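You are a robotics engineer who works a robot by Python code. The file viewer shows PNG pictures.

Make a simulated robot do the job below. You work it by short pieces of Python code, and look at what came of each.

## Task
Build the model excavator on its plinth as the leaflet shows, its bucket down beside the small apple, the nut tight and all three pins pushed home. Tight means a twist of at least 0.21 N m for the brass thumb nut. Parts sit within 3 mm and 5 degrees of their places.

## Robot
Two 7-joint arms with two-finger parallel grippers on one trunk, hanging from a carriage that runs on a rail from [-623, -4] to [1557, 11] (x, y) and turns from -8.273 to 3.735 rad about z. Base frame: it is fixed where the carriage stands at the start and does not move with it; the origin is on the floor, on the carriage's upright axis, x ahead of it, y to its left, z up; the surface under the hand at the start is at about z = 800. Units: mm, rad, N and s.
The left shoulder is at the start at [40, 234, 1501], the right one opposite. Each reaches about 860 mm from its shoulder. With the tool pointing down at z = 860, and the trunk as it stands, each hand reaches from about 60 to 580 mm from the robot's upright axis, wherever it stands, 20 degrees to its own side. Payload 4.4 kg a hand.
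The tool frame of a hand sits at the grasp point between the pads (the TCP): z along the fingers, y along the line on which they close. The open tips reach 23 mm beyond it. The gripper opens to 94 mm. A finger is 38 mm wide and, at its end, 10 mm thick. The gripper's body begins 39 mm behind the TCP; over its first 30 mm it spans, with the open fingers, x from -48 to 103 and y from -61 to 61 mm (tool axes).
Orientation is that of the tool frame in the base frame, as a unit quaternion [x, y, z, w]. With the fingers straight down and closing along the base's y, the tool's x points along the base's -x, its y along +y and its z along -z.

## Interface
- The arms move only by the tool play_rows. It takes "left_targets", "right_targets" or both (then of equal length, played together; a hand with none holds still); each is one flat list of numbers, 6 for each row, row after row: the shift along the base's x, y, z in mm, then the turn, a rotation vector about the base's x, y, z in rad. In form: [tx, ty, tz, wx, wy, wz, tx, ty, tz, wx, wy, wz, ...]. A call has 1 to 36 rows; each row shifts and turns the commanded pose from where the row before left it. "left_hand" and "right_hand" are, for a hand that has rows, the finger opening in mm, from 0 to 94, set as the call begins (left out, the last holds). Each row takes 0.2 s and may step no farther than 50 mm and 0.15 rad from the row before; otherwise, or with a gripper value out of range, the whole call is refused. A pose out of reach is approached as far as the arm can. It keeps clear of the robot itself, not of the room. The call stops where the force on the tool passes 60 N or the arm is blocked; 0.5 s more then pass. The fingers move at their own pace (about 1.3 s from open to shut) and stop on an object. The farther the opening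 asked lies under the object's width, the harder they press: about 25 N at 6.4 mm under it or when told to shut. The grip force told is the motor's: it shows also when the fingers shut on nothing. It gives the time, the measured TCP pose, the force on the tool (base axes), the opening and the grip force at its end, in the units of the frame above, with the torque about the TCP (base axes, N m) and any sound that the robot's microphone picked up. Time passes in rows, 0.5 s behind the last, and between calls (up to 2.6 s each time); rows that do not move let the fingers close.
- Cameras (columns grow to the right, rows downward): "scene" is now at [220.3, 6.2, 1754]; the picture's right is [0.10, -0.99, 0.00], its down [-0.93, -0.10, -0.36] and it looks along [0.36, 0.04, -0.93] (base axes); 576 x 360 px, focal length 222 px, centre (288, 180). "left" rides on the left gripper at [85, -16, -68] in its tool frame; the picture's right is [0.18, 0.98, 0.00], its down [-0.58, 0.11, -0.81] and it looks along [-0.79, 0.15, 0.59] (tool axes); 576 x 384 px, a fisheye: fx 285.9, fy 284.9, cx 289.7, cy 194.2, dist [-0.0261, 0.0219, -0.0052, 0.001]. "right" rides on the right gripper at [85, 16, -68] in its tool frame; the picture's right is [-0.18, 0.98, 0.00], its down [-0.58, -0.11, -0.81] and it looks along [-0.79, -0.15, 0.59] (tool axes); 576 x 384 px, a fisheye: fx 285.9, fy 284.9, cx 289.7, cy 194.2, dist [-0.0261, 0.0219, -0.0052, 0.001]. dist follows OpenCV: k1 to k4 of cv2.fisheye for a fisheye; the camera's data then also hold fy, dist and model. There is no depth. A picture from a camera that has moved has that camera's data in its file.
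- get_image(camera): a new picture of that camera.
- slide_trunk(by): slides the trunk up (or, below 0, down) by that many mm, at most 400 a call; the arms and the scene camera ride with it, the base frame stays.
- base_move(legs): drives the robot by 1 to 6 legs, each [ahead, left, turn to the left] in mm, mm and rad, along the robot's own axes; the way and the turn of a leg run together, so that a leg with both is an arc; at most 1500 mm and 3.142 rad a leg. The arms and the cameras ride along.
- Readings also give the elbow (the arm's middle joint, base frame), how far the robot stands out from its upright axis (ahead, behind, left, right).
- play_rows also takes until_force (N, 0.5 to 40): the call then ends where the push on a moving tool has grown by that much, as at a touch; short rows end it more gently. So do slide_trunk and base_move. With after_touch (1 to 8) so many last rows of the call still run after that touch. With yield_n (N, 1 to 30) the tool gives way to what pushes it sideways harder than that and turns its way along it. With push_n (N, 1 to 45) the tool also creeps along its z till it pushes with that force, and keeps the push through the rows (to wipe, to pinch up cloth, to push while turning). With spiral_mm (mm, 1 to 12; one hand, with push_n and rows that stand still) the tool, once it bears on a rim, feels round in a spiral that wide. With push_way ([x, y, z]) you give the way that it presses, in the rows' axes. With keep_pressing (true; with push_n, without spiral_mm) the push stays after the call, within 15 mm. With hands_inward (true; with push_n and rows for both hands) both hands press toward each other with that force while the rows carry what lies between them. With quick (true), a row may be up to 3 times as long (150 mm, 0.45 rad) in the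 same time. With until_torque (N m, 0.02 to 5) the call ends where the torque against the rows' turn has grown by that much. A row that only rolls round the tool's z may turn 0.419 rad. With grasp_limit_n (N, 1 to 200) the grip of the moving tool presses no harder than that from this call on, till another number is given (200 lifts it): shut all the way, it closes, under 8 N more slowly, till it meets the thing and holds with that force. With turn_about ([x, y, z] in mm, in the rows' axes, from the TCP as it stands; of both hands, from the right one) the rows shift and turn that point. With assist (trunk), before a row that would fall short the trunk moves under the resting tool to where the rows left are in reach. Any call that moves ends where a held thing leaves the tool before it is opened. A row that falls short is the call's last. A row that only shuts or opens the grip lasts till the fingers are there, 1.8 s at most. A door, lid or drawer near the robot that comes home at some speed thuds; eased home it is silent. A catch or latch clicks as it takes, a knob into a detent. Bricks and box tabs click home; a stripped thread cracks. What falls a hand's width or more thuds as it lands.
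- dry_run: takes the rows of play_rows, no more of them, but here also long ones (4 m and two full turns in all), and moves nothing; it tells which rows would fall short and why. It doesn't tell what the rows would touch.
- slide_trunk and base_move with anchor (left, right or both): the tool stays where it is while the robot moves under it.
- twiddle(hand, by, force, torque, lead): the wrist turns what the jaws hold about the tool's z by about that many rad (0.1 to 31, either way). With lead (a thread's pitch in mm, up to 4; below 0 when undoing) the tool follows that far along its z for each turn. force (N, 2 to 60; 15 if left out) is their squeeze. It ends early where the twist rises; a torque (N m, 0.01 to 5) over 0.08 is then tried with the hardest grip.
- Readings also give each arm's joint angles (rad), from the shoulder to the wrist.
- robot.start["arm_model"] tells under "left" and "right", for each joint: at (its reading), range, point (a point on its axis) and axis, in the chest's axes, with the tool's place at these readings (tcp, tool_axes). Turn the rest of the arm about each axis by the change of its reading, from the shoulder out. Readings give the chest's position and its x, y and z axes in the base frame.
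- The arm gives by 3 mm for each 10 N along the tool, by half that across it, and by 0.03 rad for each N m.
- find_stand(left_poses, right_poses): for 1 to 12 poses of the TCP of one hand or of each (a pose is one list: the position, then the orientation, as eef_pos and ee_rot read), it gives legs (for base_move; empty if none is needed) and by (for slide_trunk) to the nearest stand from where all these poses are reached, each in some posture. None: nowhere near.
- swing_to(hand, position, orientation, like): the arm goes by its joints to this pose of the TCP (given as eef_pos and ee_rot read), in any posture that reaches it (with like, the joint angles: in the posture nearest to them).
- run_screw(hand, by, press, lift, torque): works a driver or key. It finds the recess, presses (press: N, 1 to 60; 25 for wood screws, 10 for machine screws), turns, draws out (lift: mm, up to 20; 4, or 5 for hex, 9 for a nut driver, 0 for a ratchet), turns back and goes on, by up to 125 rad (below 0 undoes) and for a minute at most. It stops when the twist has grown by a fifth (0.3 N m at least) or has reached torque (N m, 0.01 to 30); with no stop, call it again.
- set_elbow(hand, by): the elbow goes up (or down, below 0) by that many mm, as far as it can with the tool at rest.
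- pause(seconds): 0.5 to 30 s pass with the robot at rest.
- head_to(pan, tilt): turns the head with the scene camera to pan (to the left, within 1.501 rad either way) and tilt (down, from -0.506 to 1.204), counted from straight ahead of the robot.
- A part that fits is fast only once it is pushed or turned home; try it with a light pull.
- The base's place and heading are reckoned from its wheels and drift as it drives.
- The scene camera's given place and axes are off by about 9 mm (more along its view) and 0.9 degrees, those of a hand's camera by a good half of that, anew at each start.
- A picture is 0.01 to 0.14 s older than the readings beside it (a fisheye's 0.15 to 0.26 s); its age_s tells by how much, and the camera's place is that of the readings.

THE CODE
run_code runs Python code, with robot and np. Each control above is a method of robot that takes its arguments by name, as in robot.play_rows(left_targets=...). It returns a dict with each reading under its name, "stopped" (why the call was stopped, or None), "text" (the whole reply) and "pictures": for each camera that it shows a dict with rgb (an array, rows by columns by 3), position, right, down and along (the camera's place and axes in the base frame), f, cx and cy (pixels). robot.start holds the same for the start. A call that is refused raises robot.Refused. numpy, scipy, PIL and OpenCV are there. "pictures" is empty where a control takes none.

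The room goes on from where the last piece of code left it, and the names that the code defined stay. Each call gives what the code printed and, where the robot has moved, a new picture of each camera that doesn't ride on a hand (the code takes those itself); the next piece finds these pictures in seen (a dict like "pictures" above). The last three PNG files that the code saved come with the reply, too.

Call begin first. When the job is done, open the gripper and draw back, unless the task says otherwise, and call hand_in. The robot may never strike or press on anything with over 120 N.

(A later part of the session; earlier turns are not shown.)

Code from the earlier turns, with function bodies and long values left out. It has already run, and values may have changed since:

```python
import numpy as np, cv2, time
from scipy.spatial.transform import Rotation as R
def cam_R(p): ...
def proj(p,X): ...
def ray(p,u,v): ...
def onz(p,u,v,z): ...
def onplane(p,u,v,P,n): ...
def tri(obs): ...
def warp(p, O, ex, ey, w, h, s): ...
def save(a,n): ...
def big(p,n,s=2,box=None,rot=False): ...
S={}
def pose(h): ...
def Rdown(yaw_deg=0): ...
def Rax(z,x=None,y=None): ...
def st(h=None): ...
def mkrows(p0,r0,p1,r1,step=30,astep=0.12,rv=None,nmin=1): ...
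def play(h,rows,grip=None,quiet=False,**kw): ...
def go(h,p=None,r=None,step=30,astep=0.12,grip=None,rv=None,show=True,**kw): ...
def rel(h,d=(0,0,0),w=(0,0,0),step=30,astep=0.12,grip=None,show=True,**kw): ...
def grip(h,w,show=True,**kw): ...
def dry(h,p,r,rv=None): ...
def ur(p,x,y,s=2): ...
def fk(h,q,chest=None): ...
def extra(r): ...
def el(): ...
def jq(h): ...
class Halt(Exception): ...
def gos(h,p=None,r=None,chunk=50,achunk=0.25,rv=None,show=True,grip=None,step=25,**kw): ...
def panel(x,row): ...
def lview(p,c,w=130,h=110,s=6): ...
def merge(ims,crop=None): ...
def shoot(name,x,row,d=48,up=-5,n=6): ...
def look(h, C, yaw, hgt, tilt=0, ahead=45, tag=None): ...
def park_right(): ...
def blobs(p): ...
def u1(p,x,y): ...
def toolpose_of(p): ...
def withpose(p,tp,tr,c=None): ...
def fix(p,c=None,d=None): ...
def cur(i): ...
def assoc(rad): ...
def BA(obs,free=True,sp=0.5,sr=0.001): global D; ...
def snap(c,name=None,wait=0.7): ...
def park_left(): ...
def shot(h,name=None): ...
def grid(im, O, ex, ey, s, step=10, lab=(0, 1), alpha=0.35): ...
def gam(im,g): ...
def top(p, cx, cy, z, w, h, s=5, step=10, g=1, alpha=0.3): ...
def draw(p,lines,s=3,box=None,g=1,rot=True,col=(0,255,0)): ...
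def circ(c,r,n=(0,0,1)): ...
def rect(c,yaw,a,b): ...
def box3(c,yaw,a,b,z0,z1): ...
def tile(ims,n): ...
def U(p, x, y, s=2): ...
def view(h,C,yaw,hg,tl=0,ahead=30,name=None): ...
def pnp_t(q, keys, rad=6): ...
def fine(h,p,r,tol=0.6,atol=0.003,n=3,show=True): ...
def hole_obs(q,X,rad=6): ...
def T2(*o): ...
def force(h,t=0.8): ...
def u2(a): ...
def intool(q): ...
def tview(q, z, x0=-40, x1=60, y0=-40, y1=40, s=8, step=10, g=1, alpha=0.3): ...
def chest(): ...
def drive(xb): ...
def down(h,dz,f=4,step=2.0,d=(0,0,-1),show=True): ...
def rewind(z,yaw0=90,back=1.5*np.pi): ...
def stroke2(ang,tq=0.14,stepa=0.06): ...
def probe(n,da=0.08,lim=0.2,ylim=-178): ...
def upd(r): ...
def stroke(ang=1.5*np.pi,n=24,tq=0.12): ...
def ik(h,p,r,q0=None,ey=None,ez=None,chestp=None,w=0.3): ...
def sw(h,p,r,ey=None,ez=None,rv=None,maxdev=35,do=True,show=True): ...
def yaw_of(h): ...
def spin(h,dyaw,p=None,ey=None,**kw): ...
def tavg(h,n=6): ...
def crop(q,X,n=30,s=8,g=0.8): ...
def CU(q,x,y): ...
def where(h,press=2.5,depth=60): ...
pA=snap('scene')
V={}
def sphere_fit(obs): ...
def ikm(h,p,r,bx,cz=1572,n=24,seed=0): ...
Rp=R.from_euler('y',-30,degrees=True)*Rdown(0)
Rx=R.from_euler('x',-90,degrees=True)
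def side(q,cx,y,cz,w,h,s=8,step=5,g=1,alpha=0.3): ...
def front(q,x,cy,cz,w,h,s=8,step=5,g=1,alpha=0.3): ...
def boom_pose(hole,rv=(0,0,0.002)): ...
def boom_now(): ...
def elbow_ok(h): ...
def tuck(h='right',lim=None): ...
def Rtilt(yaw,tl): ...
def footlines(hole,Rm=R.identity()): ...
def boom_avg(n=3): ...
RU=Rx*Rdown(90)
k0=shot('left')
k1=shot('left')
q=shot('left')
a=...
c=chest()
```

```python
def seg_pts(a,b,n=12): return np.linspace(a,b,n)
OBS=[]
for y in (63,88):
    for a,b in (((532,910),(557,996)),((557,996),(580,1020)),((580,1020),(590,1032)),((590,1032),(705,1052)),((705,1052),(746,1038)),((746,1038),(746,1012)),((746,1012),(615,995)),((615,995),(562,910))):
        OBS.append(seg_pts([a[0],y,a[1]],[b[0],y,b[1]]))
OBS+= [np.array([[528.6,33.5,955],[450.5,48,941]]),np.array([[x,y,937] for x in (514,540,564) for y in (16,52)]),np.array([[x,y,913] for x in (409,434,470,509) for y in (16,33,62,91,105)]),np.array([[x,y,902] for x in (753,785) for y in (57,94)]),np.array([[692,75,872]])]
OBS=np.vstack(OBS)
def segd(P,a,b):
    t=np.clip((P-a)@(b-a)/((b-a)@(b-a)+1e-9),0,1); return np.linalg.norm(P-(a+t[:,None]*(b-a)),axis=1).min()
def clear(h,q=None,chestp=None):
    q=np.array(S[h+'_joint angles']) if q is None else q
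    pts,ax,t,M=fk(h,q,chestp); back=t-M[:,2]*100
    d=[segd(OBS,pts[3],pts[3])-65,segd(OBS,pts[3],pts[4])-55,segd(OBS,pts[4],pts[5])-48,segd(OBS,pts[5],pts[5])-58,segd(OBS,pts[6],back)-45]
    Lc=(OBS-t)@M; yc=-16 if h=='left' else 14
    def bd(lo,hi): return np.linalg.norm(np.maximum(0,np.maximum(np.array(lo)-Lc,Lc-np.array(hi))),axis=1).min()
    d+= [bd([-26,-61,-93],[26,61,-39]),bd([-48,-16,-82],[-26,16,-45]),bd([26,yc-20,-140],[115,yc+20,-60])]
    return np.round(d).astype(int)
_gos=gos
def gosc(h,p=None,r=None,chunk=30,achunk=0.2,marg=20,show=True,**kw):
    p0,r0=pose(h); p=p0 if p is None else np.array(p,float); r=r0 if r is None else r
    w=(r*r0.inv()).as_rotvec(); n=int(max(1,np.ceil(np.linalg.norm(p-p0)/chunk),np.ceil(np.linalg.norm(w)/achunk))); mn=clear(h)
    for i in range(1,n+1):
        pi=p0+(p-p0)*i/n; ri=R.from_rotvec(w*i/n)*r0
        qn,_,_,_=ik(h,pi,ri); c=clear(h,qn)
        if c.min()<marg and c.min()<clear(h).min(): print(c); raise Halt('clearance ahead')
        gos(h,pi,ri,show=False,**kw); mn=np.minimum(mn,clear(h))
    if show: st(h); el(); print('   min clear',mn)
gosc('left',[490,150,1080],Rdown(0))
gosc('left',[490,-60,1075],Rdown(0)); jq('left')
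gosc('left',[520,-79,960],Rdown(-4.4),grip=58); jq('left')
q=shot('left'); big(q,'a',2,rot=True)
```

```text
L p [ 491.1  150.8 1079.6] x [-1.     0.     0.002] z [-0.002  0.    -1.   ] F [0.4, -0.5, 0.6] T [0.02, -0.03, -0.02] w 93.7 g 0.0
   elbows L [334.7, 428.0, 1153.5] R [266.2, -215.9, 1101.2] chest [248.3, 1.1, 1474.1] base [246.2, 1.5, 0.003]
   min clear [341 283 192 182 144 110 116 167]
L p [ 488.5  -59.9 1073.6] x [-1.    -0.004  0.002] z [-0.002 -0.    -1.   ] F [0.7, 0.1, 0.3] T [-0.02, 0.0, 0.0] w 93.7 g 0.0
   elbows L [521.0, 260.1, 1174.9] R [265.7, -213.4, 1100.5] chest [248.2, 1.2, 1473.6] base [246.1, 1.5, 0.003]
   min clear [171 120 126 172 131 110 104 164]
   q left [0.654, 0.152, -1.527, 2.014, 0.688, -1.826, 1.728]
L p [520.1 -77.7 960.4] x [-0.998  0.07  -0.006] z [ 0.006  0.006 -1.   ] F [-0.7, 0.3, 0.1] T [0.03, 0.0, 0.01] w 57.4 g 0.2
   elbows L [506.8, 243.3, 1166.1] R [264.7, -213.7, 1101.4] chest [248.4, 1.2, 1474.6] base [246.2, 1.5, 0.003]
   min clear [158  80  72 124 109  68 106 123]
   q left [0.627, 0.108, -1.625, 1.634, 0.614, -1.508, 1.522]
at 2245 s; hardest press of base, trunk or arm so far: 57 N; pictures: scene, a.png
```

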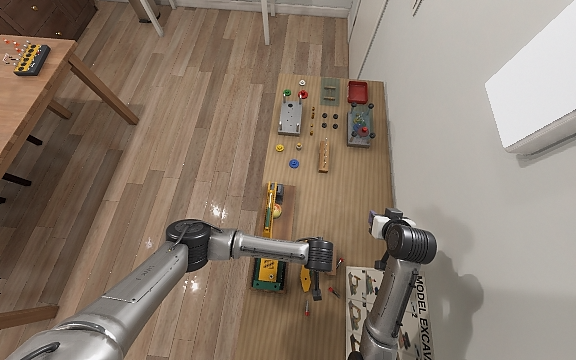

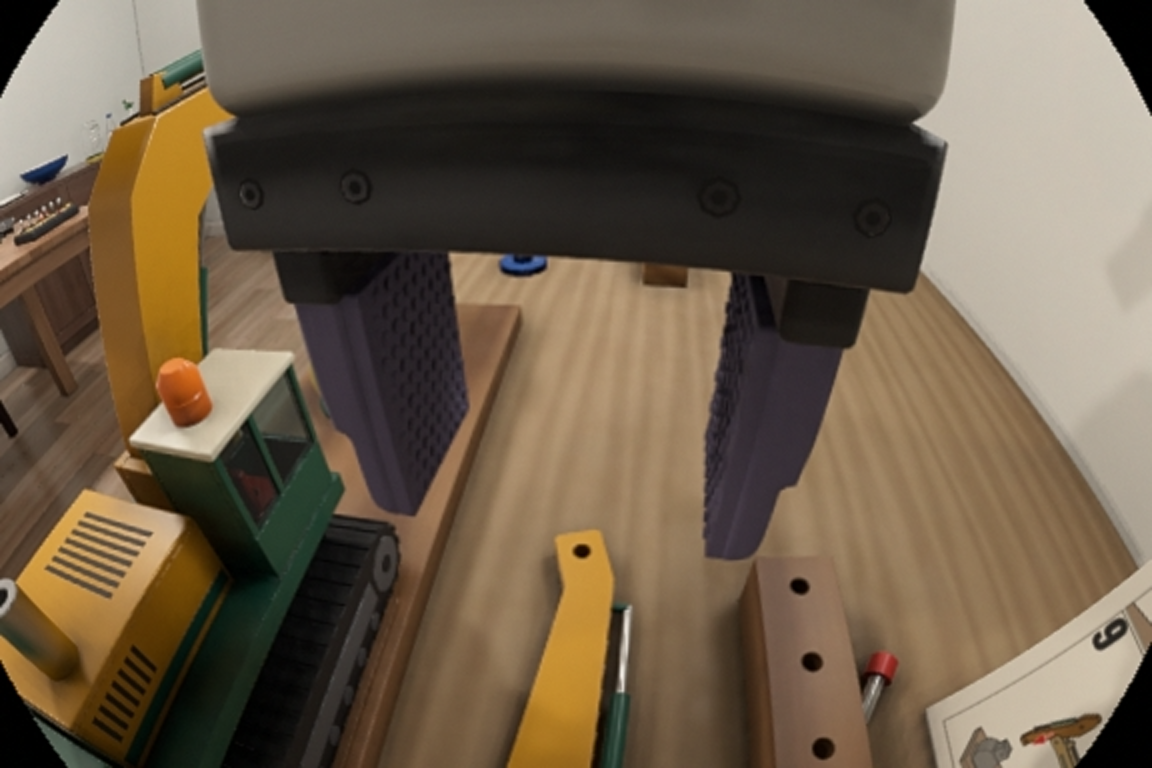

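```python
Pg=np.array([520,-79,825.]); Rg=Rdown(-4.4)
q0=np.array(S['left_joint angles'])
for q3 in (-1.6,-1.3,-1.0,-0.8,-0.6):
    out=[]
    for P in ([520,-79,960.],Pg):
        qq=q0.copy(); qq[2]=q3; qq[0]=0.627+(q3+1.625)*-0.85; qq[4]=0.614-(q3+1.625)*0.8; qq[6]=1.522-(q3+1.625)*0.9; qq[1]=-0.1
        qn,e,ep,er=ik('left',np.array(P),Rg,qq); print(q3,P[2],qn.round(2),e.round(0),round(ep,1),clear('left',qn))
```

```text
-1.6 960.0 [ 0.61  0.11 -1.6   1.63  0.61 -1.52  1.5 ] [ 503.  245. 1166.] 0.0 [159  80  72 124 109  68 106 123]
-1.6 825.0 [ 0.5  -0.   -1.66  1.14  0.55 -1.15  1.36] [ 465.  202. 1144.] 0.0 [138  53  25  50  50  33  87  82]
-1.3 960.0 [ 0.35  0.08 -1.3   1.63  0.36 -1.65  1.24] [ 426.  234. 1125.] 0.0 [170  94  83 124 109  68 106 123]
-1.3 825.0 [ 0.31 -0.02 -1.34  1.14  0.32 -1.24  1.15] [ 410.  198. 1121.] 0.0 [157  73  31  50  50  33  87  82]
-1.0 960.0 [ 0.11 -0.03 -1.01  1.63  0.08 -1.72  0.95] [ 348.  199. 1105.] 0.0 [157 111 104 124 109  68 106 123]
-1.0 825.0 [ 0.14 -0.09 -1.02  1.14  0.07 -1.28  0.93] [ 355.  176. 1110.] 0.0 [151  74  37  50  50  33  87  82]
-0.8 960.0 [-0.02 -0.13 -0.84  1.63 -0.1  -1.72  0.76] [ 303.  165. 1106.] 0.0 [163 117 114 124 109  68 106 123]
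-0.8 825.0 [ 0.04 -0.16 -0.82  1.14 -0.09 -1.28  0.78] [ 324.  152. 1110.] 0.0 [154  79  42  50  50  33  87  82]
-0.6 960.0 [-0.13 -0.24 -0.69  1.63 -0.27 -1.68  0.58] [ 265.  126. 1116.] 0.0 [184 134 127 124 109  68 106 123]
-0.6 825.0 [-0.04 -0.25 -0.63  1.14 -0.24 -1.26  0.64] [ 299.  125. 1116.] 0.0 [166  90  48  50  50  33  87  82]
at 2245 s; hardest press of base, trunk or arm so far: 57 N; pictures: none, as the robot has not moved
```

```python
def swq(h,p,r,qlike,maxdev=40,marg=25,do=True):
    p0,r0=pose(h); p=p0 if p is None else np.array(p,float); r=r0 if r is None else r
    q0=np.array(S[h+'_joint angles']); q,e,ep,er=ik(h,p,r,np.array(qlike,float))
    path=[q0+(q-q0)*t for t in np.linspace(0,1,21)]
    T=np.array([fk(h,x)[2] for x in path]); C=np.array([clear(h,x) for x in path]).min(0)
    dev=np.linalg.norm(T-np.linspace(T[0],T[-1],21),axis=1).max()
    print('  swq',q.round(2),'elbow',e.round(0),'err',round(ep,1),'dev',dev.round(0),'minz',T[:,2].min().round(0),'clear',C)
    if ep>2 or er>0.02 or dev>maxdev or C.min()<marg: raise Halt('swq plan')
    if not do: return
    res=upd(robot.swing_to(hand=h,position=[float(x) for x in p],orientation=[float(x) for x in r.as_quat()],like=[float(x) for x in q]))
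    if res['stopped'] or extra(res): print(res['stopped'],extra(res))
    if res['stopped']: raise Halt('sw stopped')
swq('left',[520,-79,960],Rg,[0.11,-0.03,-1.01,1.63,0.08,-1.72,0.95]); el()
gosc('left',[520,-79,865],Rg,step=12,until_force=5); jq('left')
q=shot('left'); V['t1']=q
save(tview(q,q['tp'][2]-815,-95,55,-40,40,s=8,step=10,g=0.8),'b')
```

```text
swq [ 0.11 -0.03 -1.01  1.63  0.08 -1.72  0.95] elbow [ 348.  198. 1105.] err 0.0 dev 31.0 minz 960.0 clear [153  79  72 124 109  68 106 123]
   elbows L [345.0, 194.9, 1103.5] R [264.7, -213.7, 1101.4] chest [248.3, 1.2, 1474.3] base [246.2, 1.5, 0.003]
L p [520.2 -77.7 864.5] x [-0.997  0.078 -0.008] z [ 0.008  0.002 -1.   ] F [-0.1, 0.1, -0.4] T [-0.02, -0.03, 0.07] w 57.4 g 0.0
   elbows L [343.6, 188.3, 1107.0] R [264.7, -213.7, 1101.4] chest [248.2, 1.2, 1474.3] base [246.1, 1.5, 0.003]
   min clear [154  86  58  72  53  32  81  82]
   q left [0.101, -0.059, -0.998, 1.318, 0.049, -1.417, 0.915]
at 2253 s; hardest press of base, trunk or arm so far: 57 N; pictures: scene, b.png
```

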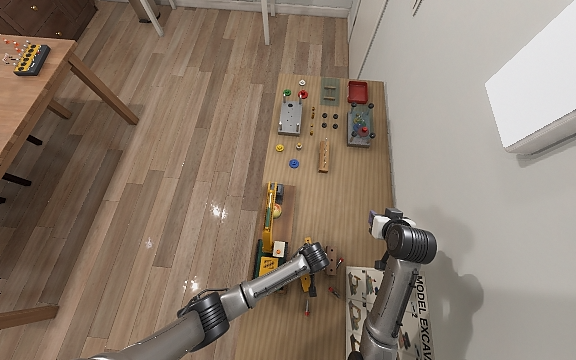

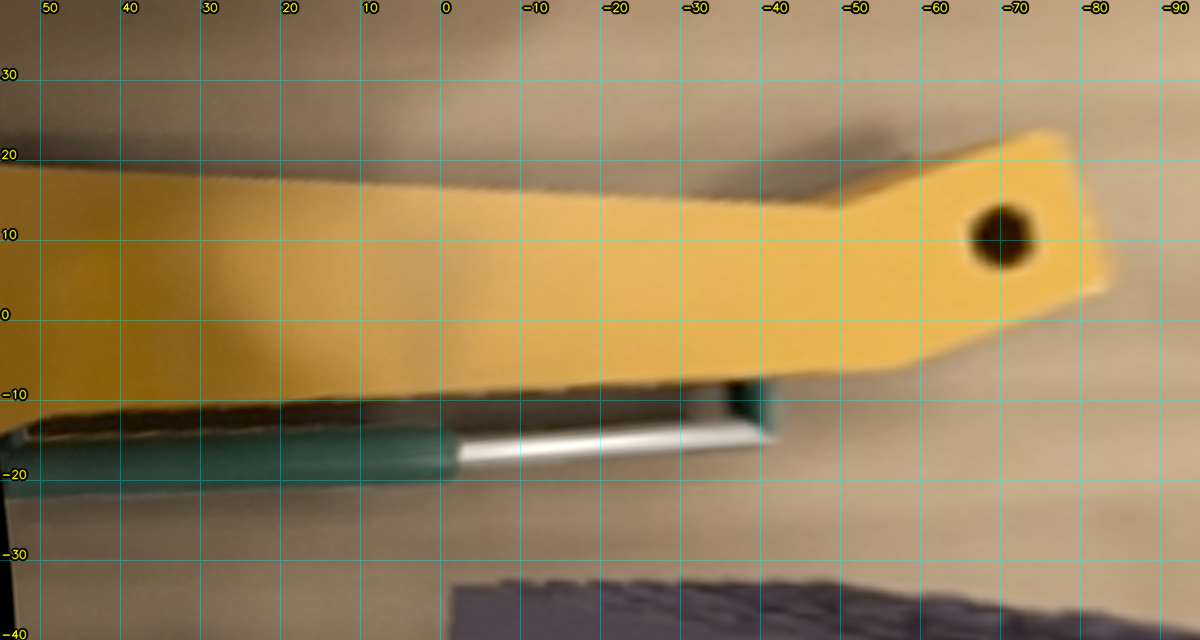

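```python
Pg=q['tp']+q['tr'].apply([0,-1.7,0]); Pg[2]=836
go('left',Pg,Rg,step=6,show=False,until_force=5)
q=fine('left',Pg,Rg,n=2); print(clear('left')); V['t2']=q
down('left',q['tp'][2]-824.3,f=3)
grip('left',0,grasp_limit_n=200); print(force('left'))
h0=shot('left'); print(h0['tp'],h0['tr'].as_matrix().round(4))
rel('left',[0,0,12],step=3); print(tavg('left',3))
h1=shot('left')
zs=h0['tp'][2]-815
save(tile([tview(h0,zs,-95,55,-30,35,s=8,step=10,g=0.7),tview(h1,zs,-95,55,-30,35,s=8,step=10,g=0.7)],1),'a')
big(h1,'b',2,rot=True)
```

```text
fine 2 off [-0.1  0.1 -1.6] [3.9 2.7 0.4] F [-0.7, -0.4, -0.3]
[151  77  43  55  50  33  84  82]
  down free [521.4, -78.8, 827.3] F [-0.2  0.7 -1.1] T [-0.02  0.   -0.02] w 57.4  
L p [521.3 -78.6 826.7] x [-0.997  0.076  0.004] z [-0.004  0.004 -1.   ] F [-0.1, 0.2, 0.5] T [0.02, 0.0, -0.01] w 38.2 g 25.1
(array([ 0.1, -0.9, -0.4]), array([ 0.04, -0.01,  0.04]))
[520.96  -78.9   826.206] [[-0.997  0.077 -0.003]
 [ 0.077  0.997  0.005]
 [ 0.003  0.004 -1.   ]]
L p [521.9 -78.4 837.2] x [-0.997  0.076  0.002] z [-0.002  0.004 -1.   ] F [0.2, 0.0, -0.6] T [-0.01, -0.02, -0.01] w 38.2 g 25.5
(array([ 0.133, -0.2  , -1.133]), array([-0.007, -0.013,  0.017]), array([0.024, 0.012, 0.029]))
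at 2267 s; hardest press of base, trunk or arm so far: 57 N; pictures: scene, a.png, b.png
```

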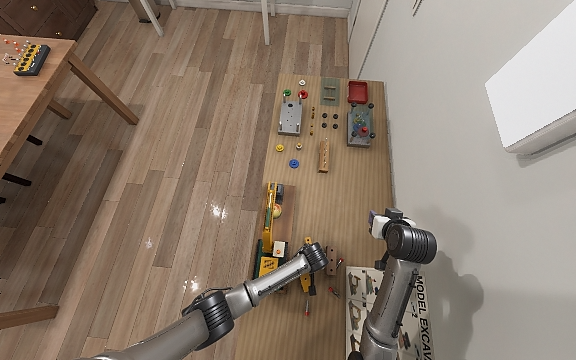

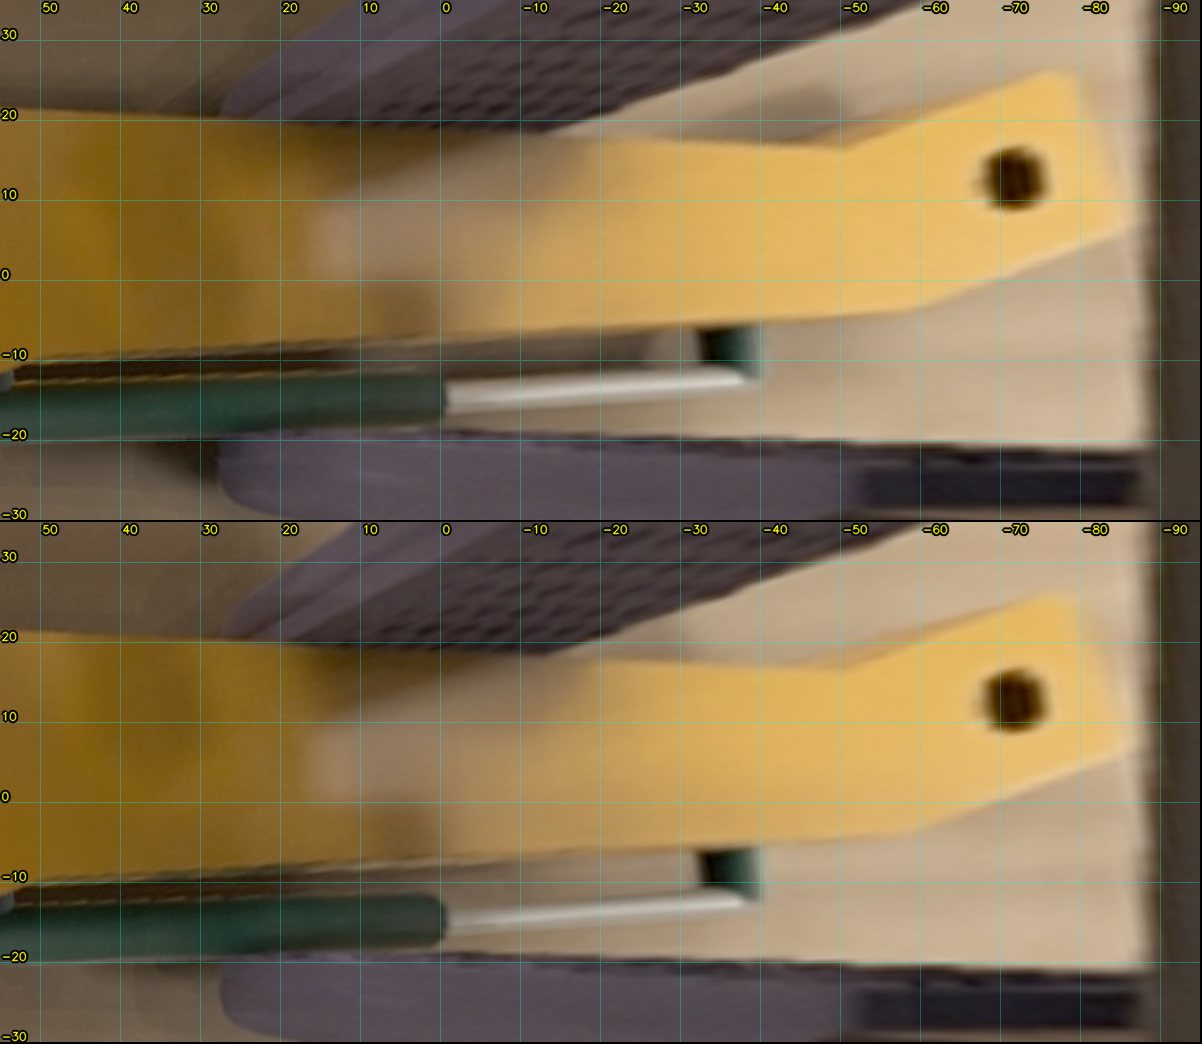

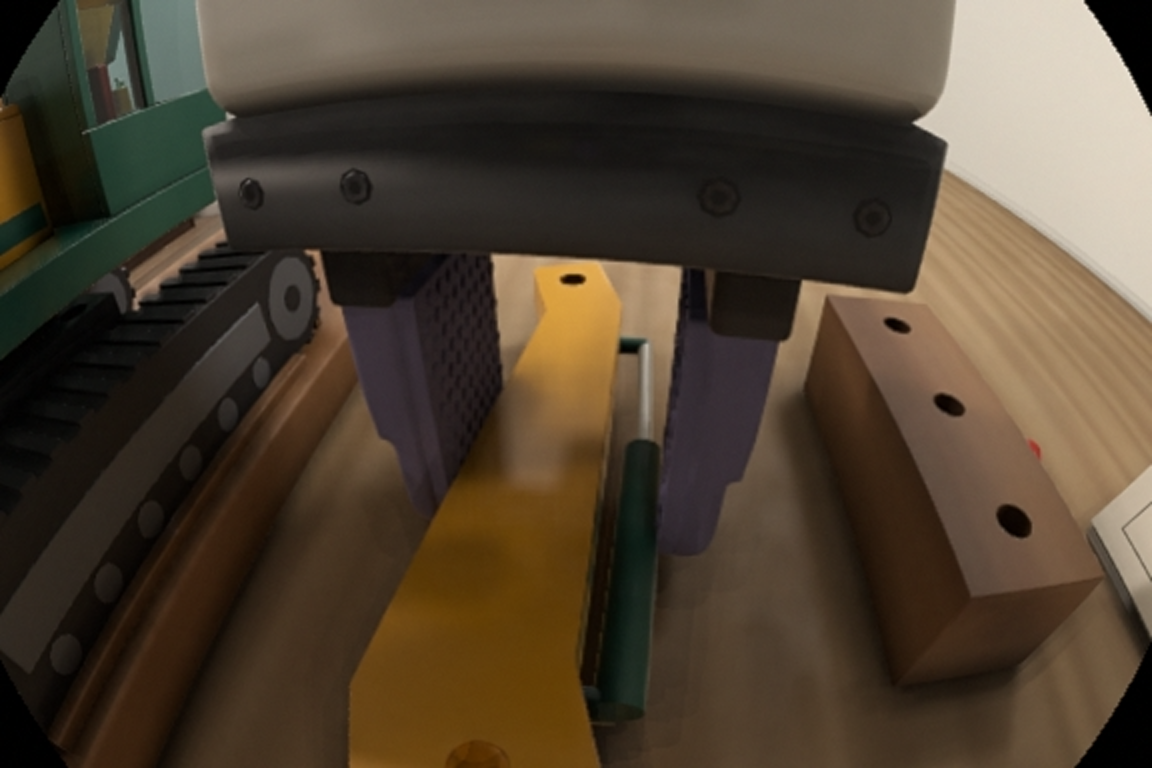

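```python
ti=intool(h1)
save(tview(h1,zs,30,80,-25,30,s=12,step=5,g=0.6),'a')
up_h=onplane(*U(ti,477,764),[0,0,zs],[0,0,1]); lo_h=onplane(*U(ti,572.5,279),[0,0,zs],[0,0,1]); print(up_h,lo_h,np.linalg.norm(up_h-lo_h),np.degrees(np.arctan2(lo_h[1]-up_h[1],up_h[0]-lo_h[0])))
gosc('left',[521,-79,960],Rg,step=12,until_force=5)
gosc('left',[500,-79,1040],Rg,step=15)
drive(150)
gosc('left',[400,100,1050],Rg,step=15,show=False)
gosc('left',[430,280,1050],Rg,step=15); jq('left')
```

```text
[68.351  0.213 11.206] [-71.615  12.599  11.206] 140.51287759053045 5.056931401803558
L p [521.1 -78.  960.5] x [-0.997  0.078 -0.004] z [ 0.004  0.004 -1.   ] F [0.9, -0.3, -0.7] T [0.01, 0.01, -0.02] w 38.2 g 25.0
   elbows L [341.2, 194.0, 1104.4] R [264.7, -213.7, 1101.4] chest [248.3, 1.2, 1474.2] base [246.1, 1.5, 0.003]
   min clear [151  77  45  57  51  33  81  83]
L p [ 499.8  -79.6 1039.5] x [-0.997  0.076  0.002] z [-0.002 -0.004 -1.   ] F [0.1, 0.1, -0.9] T [-0.03, 0.0, 0.0] w 38.2 g 25.0
   elbows L [335.5, 187.9, 1103.0] R [263.3, -215.3, 1103.2] chest [248.3, 1.2, 1473.8] base [246.1, 1.5, 0.003]
   min clear [155 111 106 124 108  67 105 122]
   elbows L [238.3, 186.0, 1103.9] R [166.2, -215.6, 1098.7] chest [150.0, 0.4, 1474.3] base [151.0, 1.8, -0.007]
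L p [ 429.   280.6 1050. ] x [-0.997  0.082  0.004] z [-0.004  0.004 -1.   ] F [-0.2, -0.1, 0.0] T [-0.01, 0.01, 0.01] w 38.2 g 24.8
   elbows L [170.3, 479.7, 1188.5] R [165.0, -214.3, 1099.3] chest [149.6, 0.2, 1474.3] base [150.5, 1.8, -0.007]
   min clear [305 239 213 203 175 151 146 188]
   q left [-0.175, 0.735, -0.377, 2.258, 0.588, -1.73, 0.627]
at 2290 s; hardest press of base, trunk or arm so far: 57 N; pictures: scene, a.png
```

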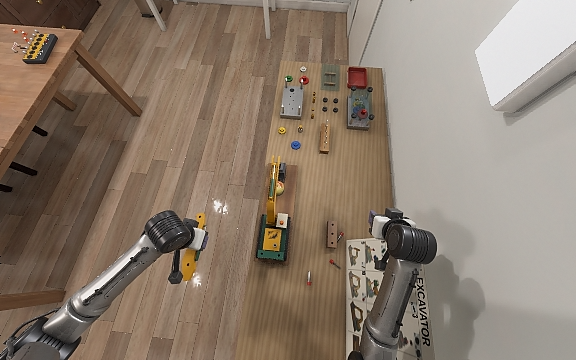

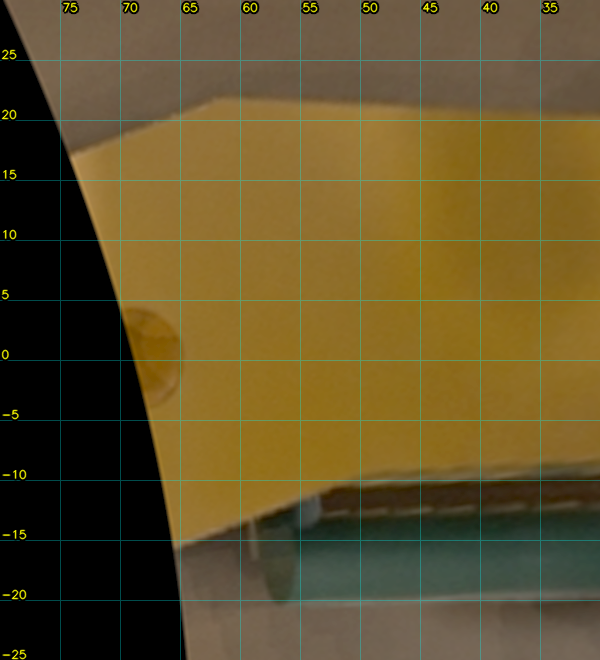

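```python
SH=np.array([-71.2,12.5,18.7]); SU=np.array([69.0,0.2,18.7])
vt=(SU-SH)/np.linalg.norm(SU-SH); vm=np.array([-38,0,135.])/np.hypot(38,135)
SR,_=R.align_vectors([vt,[0,0,-1]],[vm,[0,1,0]])
def stick_pose(hole,rv=(0,0.010,0.002)):
    Rt=R.from_rotvec(rv)*SR.inv(); return np.array(hole,float)-Rt.apply(SH),Rt
def stick_now():
    p,r=pose('left'); return (p+r.apply(SH)).round(1),(p+r.apply(SU)).round(1),np.degrees((r*SR).as_rotvec()).round(2)
Pf,Rf=stick_pose([769.3,76,892.3]); print(Pf,Rf.as_matrix().round(3))
gosc('left',[460,280,1040],Rx*Rdown(0),achunk=0.3,step=15,show=False)
gosc('left',[480,260,1020],Rf,achunk=0.3,step=15); jq('left')
drive(450)
P,Rt=stick_pose([815,160,935]); gosc('left',P,Rt,step=12,show=False)
P,Rt=stick_pose([812,76,922]); gosc('left',P,Rt,step=8,until_force=4,marg=10); jq('left'); print(stick_now())
q=shot('left'); big(q,'a',2,rot=True)
save(tile([tview(h1,zs,-95,75,-30,35,s=7,step=10,g=0.7),tview(q,zs,-95,75,-30,35,s=7,step=10,g=0.7)],1),'b')
```

```text
[756.456  94.674 963.446] [[-0.345 -0.939  0.002]
 [-0.001 -0.002 -1.   ]
 [ 0.939 -0.345 -0.   ]]
L p [ 478.9  258.1 1019. ] x [-0.341 -0.001  0.94 ] z [ 0.004 -1.     0.001] F [0.2, 0.8, 0.2] T [0.02, 0.0, 0.02] w 38.2 g 24.7
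   elbows L [183.0, 433.2, 1152.9] R [165.0, -214.3, 1099.3] chest [149.7, 0.2, 1474.3] base [150.5, 1.8, -0.007]
   min clear [399 351 285 275 230 202 207 244]
   q left [-0.131, 0.576, -0.194, 1.436, 2.173, -1.473, 0.873]
   elbows L [485.7, 434.3, 1155.0] R [470.9, -214.1, 1097.6] chest [453.6, 3.0, 1473.4] base [454.0, 2.1, -0.002]
L p [799.1  95.2 993. ] x [-0.346  0.005  0.938] z [ 0.008 -1.     0.008] F [-0.6, -0.3, -0.2] T [0.04, -0.01, -0.01] w 38.2 g 24.9
   elbows L [508.1, 346.7, 1113.8] R [470.9, -214.1, 1097.6] chest [453.7, 3.0, 1473.4] base [454.2, 2.1, -0.002]
   min clear [218 183 130 120  76  48  62  74]
   q left [-0.051, 0.325, -0.375, 1.436, 1.972, -1.257, 0.906]
(array([812.1,  76. , 922. ]), array([ 775.2,   76.9, 1057.8]), array([-0.49,  0.52,  0.44]))
at 2316 s; hardest press of base, trunk or arm so far: 57 N; pictures: scene, a.png, b.png
```

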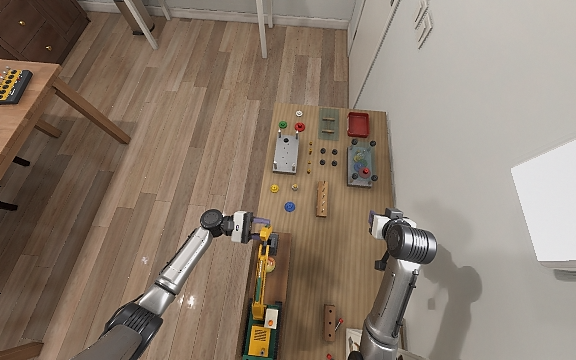

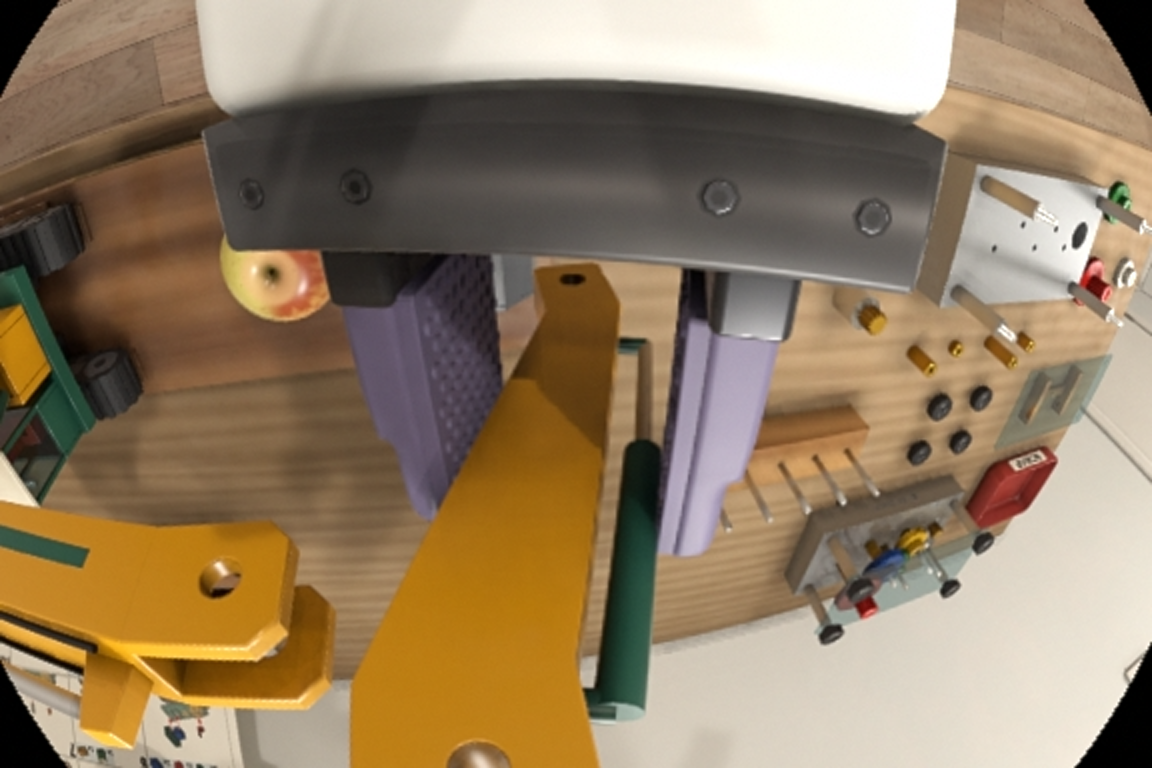

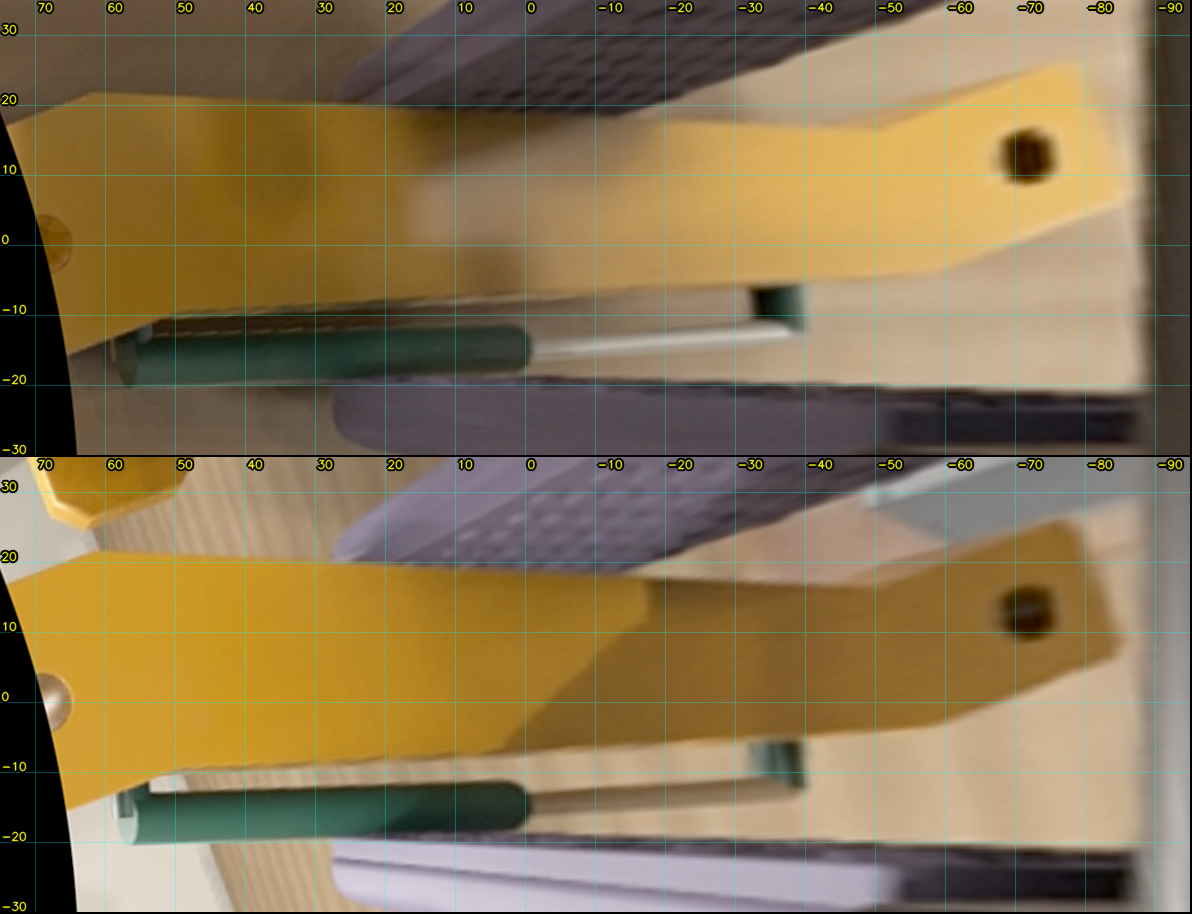

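```python
gos('right',[850,-170,1060],Rdown(0),show=False,grip=70); jq('right')
spin('right',85,ey=-220,maxdev=45,show=False); spin('right',85,ey=-220,maxdev=45,show=False); jq('right')
Ro=Rtilt(178,8)
print(ik('right',np.array([875,80,1090.]),Ro)[:3])
gos('right',[880,-40,1085],Ro,show=False); gos('right',[875,80,1090],Ro,step=12,until_force=4); jq('right')
q=shot('right'); big(q,'a',2,rot=True)
```

```text
!! the right forearm leant on something, up to 32 N
  > stopped in row 1 (right hand): the arm was blocked (forearm on something outside); the commanded pose is now the measured one | the right forearm leant on something, up to 32 N | stopped in row 1 (right hand): the arm was blocked (forearm on something outside); the commanded pose is now the measured one
R p [ 848.4 -196.6 1072.3] x [-0.986  0.006 -0.169] z [ 0.169  0.003 -0.986] F [-0.5, 0.8, 0.5] T [0.0, -0.02, -0.01] w 69.5 g 0.1
   elbows L [509.8, 347.7, 1117.1] R [564.3, -380.4, 1135.7] chest [454.3, 3.3, 1473.8] base [454.2, 2.1, -0.002]
Traceback (most recent call last):
  File "code198", line 1, in <module>
    gos('right',[850,-170,1060],Rdown(0),show=False,grip=70); jq('right')
    ~~~^^^^^^^^^^^^^^^^^^^^^^^^^^^^^^^^^^^^^^^^^^^^^^^^^^^^^
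Halt: stopped
at 2319 s; hardest press of base, trunk or arm so far: 57 N; pictures: scene
```

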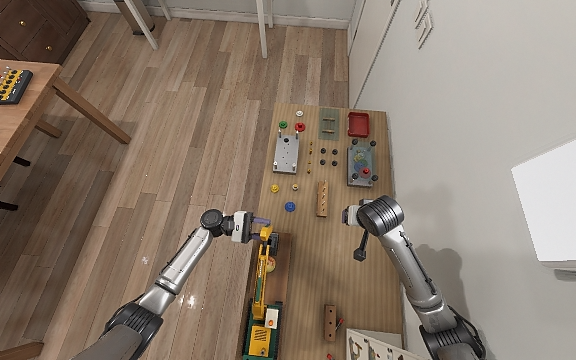

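```python
jq('right'); st('right'); pts=fk('right',np.array(S['right_joint angles']))[0]; print(pts.round(0))
p,r=pose('right')
sw('right',p+[0,10,-10],r,ey=-335,maxdev=25)
sw('right',p+[0,20,-20],r,ey=-280,maxdev=25)
sw('right',p+[0,30,-30],r,ey=-215,maxdev=25); jq('right')
p=snap('scene'); big(p,'a',3,(200,150,520,360))
```

```text
q right [0.134, 0.445, -0.485, 2.091, 0.386, -1.817, 0.644]
R p [ 848.4 -196.6 1072.3] x [-0.986  0.006 -0.169] z [ 0.169  0.003 -0.986] F [-0.5, 0.8, 0.5] T [0.0, -0.02, -0.01] w 69.5 g 0.1
[[ 494. -158. 1474.]
 [ 493. -231. 1474.]
 [ 507. -280. 1373.]
 [ 566. -379. 1136.]
 [ 659. -325. 1150.]
 [ 820. -197. 1232.]
 [ 829. -197. 1178.]]
  sw q [ 0.08  0.31 -0.4   2.06  0.26 -1.84  0.51] elbow [ 549. -335. 1117.] err 0.0 0.0 dev 1.0 sink 0.0 min ey -379.0
  !! the right forearm leant on something, up to 7 N
None the right forearm leant on something, up to 7 N
R p [ 849.  -185.6 1062.4] x [-0.986  0.006 -0.169] z [ 0.169  0.003 -0.986] F [0.7, 0.1, 0.6] T [0.0, 0.0, 0.0] w 69.5 g 0.0
   elbows L [509.8, 347.7, 1117.1] R [546.4, -335.5, 1119.0] chest [454.3, 3.3, 1473.7] base [454.2, 2.1, -0.002]
  sw q [ 0.02  0.15 -0.29  2.04  0.11 -1.84  0.34] elbow [ 530. -280. 1103.] err 0.0 0.0 dev 2.0 sink 0.0 min ey -335.0
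R p [ 848.6 -175.9 1052.8] x [-0.986  0.006 -0.169] z [ 0.169  0.003 -0.986] F [-0.4, -0.2, -0.1] T [0.0, -0.03, -0.02] w 69.5 g 0.0
   elbows L [507.0, 345.8, 1112.7] R [531.7, -280.3, 1101.1] chest [454.4, 3.2, 1473.6] base [454.2, 2.1, -0.002]
  sw q [-0.03 -0.03 -0.17  2.01 -0.06 -1.82  0.15] elbow [ 514. -215. 1099.] err 0.0 0.0 dev 2.0 sink 0.0 min ey -283.0
R p [ 848.6 -166.4 1043. ] x [-0.986  0.006 -0.169] z [ 0.169  0.003 -0.986] F [0.7, -0.4, 0.1] T [-0.02, 0.01, 0.0] w 69.5 g 0.1
   elbows L [508.8, 345.6, 1113.9] R [516.3, -220.8, 1099.7] chest [454.3, 3.2, 1474.2] base [454.2, 2.1, -0.002]
   q right [-0.026, -0.023, -0.178, 2.009, -0.054, -1.815, 0.157]
at 2323 s; hardest press of base, trunk or arm so far: 57 N; pictures: scene, a.png
```

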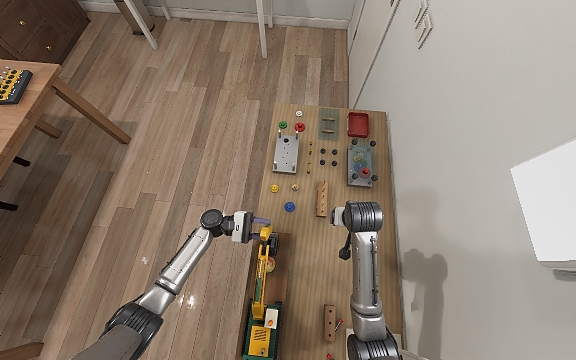

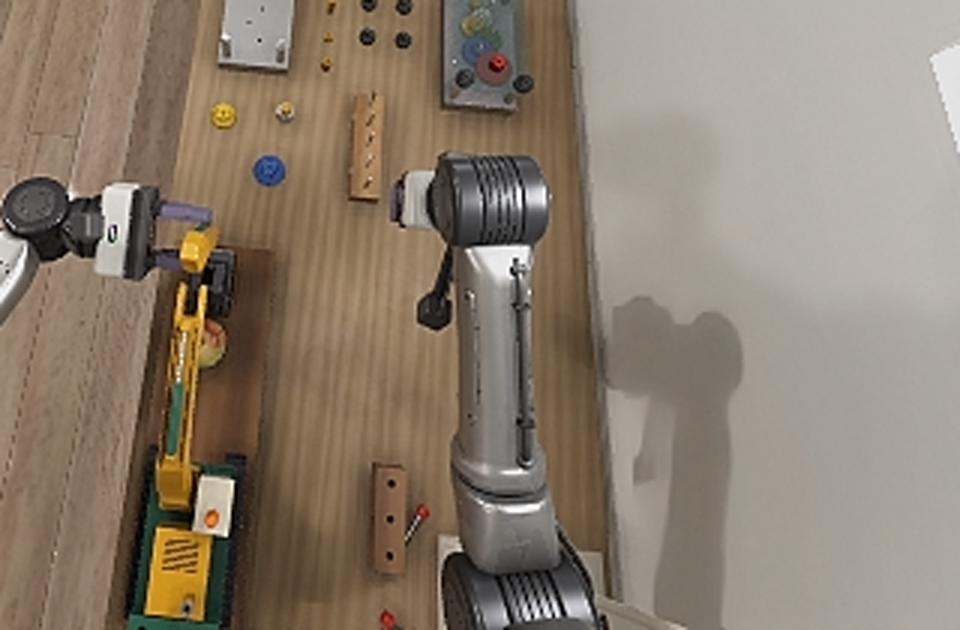

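```python
print('leaflet corner now',onz(p,200+440/3,150+535/3,800).round(0),'before',onz(pA,340.3,252,800).round(0))
rel('left',[15,0,0],step=5,show=False)
r=upd(robot.slide_trunk(by=85,anchor='left')); print(r['stopped'],extra(r)); st(); el(); jq('left'); jq('right'); print(stick_now())
sw('right',[850,-150,1100],Rdown(0),ey=-215)
spin('right',85,ey=-215,maxdev=45,show=False); spin('right',85,ey=-215,maxdev=45,show=False); jq('right')
Ro=Rtilt(178,8)
sw('right',[885,-20,1090],Ro,ey=-200,do=False)
```

```text
leaflet corner now [ 490. -220.  800.] before [ 490. -218.  800.]
None 
L p [812.1  95.  993. ] x [-0.344  0.007  0.939] z [-0.002 -1.     0.007] F [0.7, 0.2, -0.8] T [0.04, 0.02, 0.0] w 38.2 g 25.9
R p [ 847.7 -166.  1126.3] x [-0.986  0.006 -0.169] z [ 0.169  0.003 -0.986] F [0.6, -0.8, 0.7] T [0.0, 0.0, -0.02] w 69.5 g 0.1
   elbows L [560.6, 307.5, 1192.4] R [515.6, -216.4, 1182.8] chest [455.4, 1.5, 1556.3] base [454.2, 2.1, -0.002]
   q left [0.098, 0.22, -0.394, 0.974, 1.988, -1.384, 0.635]
   q right [-0.026, -0.028, -0.173, 2.014, -0.059, -1.822, 0.15]
(array([824.8,  75.8, 922. ]), array([ 788.2,   76.8, 1057.9]), array([-0.38,  0.63, -0.13]))
  sw q [ 0.04 -0.03 -0.21  1.86 -0.02 -1.91  0.2 ] elbow [ 539. -215. 1184.] err 0.0 0.0 dev 1.0 sink 0.0 min ey -217.0
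R p [ 850.2 -150.9 1099.4] x [-1.     0.    -0.002] z [ 0.002  0.    -1.   ] F [0.3, 0.8, 0.0] T [-0.03, 0.01, -0.02] w 69.5 g 0.1
   elbows L [561.0, 303.6, 1196.5] R [540.2, -212.2, 1184.2] chest [455.3, 3.2, 1558.6] base [454.2, 2.1, -0.002]
   q right [0.052, 0.023, -0.26, 1.85, 0.033, -1.899, -2.705]
  sw q [ 0.2  -0.04 -0.59  1.64 -0.   -1.72 -2.52] elbow [ 595. -200. 1198.] err 0.0 0.0 dev 5.0 sink 0.0 min ey -232.0
at 2332 s; hardest press of base, trunk or arm so far: 57 N; pictures: scene
```

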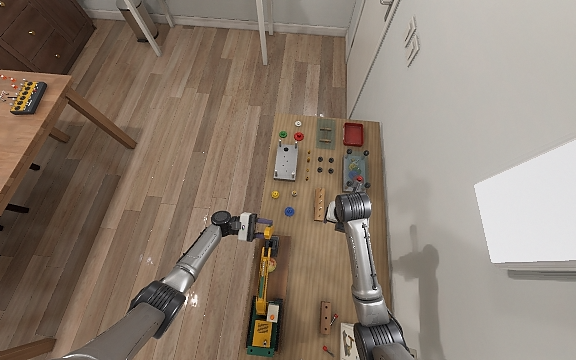

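```python
sw('right',[885,-20,1090],Ro,ey=-200,show=False)
sw('right',[885,86,1085],Ro,ey=-170); jq('right')
P,Rt=stick_pose([806,76,920]); go('left',P,Rt,step=4,until_force=3,show=False); print(stick_now())
q=shot('right'); V['o2']=q; big(q,'a',2,rot=True)
```

```text
sw q [ 0.41 -0.1  -0.91  1.39  0.15 -1.64 -2.2 ] elbow [ 659. -169. 1227.] err 0.0 0.0 dev 6.0 sink 0.0 min ey -210.0
R p [ 884.3   85.8 1085.3] x [ 0.99  -0.035  0.14 ] z [ 0.14  -0.011 -0.99 ] F [-0.5, -0.2, 0.1] T [-0.01, 0.03, 0.02] w 69.5 g 0.2
   elbows L [557.8, 305.8, 1196.5] R [656.4, -164.3, 1221.2] chest [455.2, 2.9, 1558.5] base [454.2, 2.1, -0.002]
   q right [0.4, -0.112, -0.895, 1.386, 0.126, -1.642, -2.208]
(array([807.1,  76.3, 920.1]), array([ 770.5,   77.3, 1056. ]), array([-0.38,  0.63, -0.13]))
at 2337 s; hardest press of base, trunk or arm so far: 57 N; pictures: scene, a.png
```

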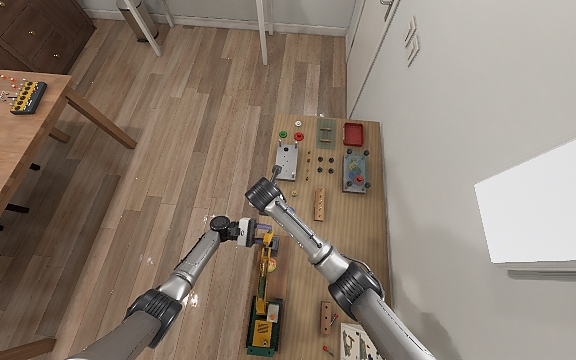

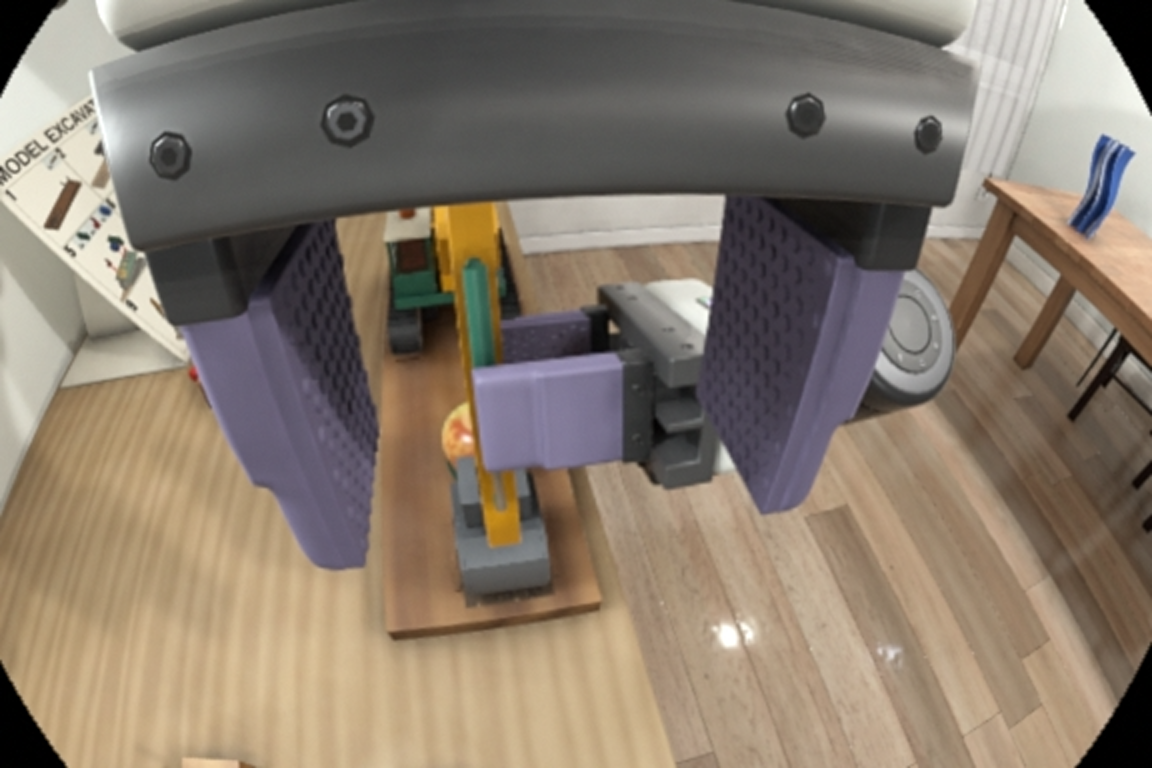

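```python
Ro=Rtilt(180,-3)
sw('right',[868,88,1080],Ro,ey=-170,show=False); jq('right')
q=shot('right'); V['o3']=q; print(q['position'])
save(tile([front(q,746,76,1025,50,60,s=12,step=5,g=0.9),front(q,788,76,1060,50,60,s=12,step=5,g=0.9),front(q,785,76,890,50,60,s=12,step=5,g=0.9),front(q,818,76,920,50,60,s=12,step=5,g=0.9)],2),'b'); big(q,'a',2,rot=True)
```

```text
q right [0.466, -0.094, -0.953, 1.328, 0.367, -1.707, -2.187]
[ 945.655   76.783 1132.366]
at 2338 s; hardest press of base, trunk or arm so far: 57 N; pictures: scene, b.png, a.png
```

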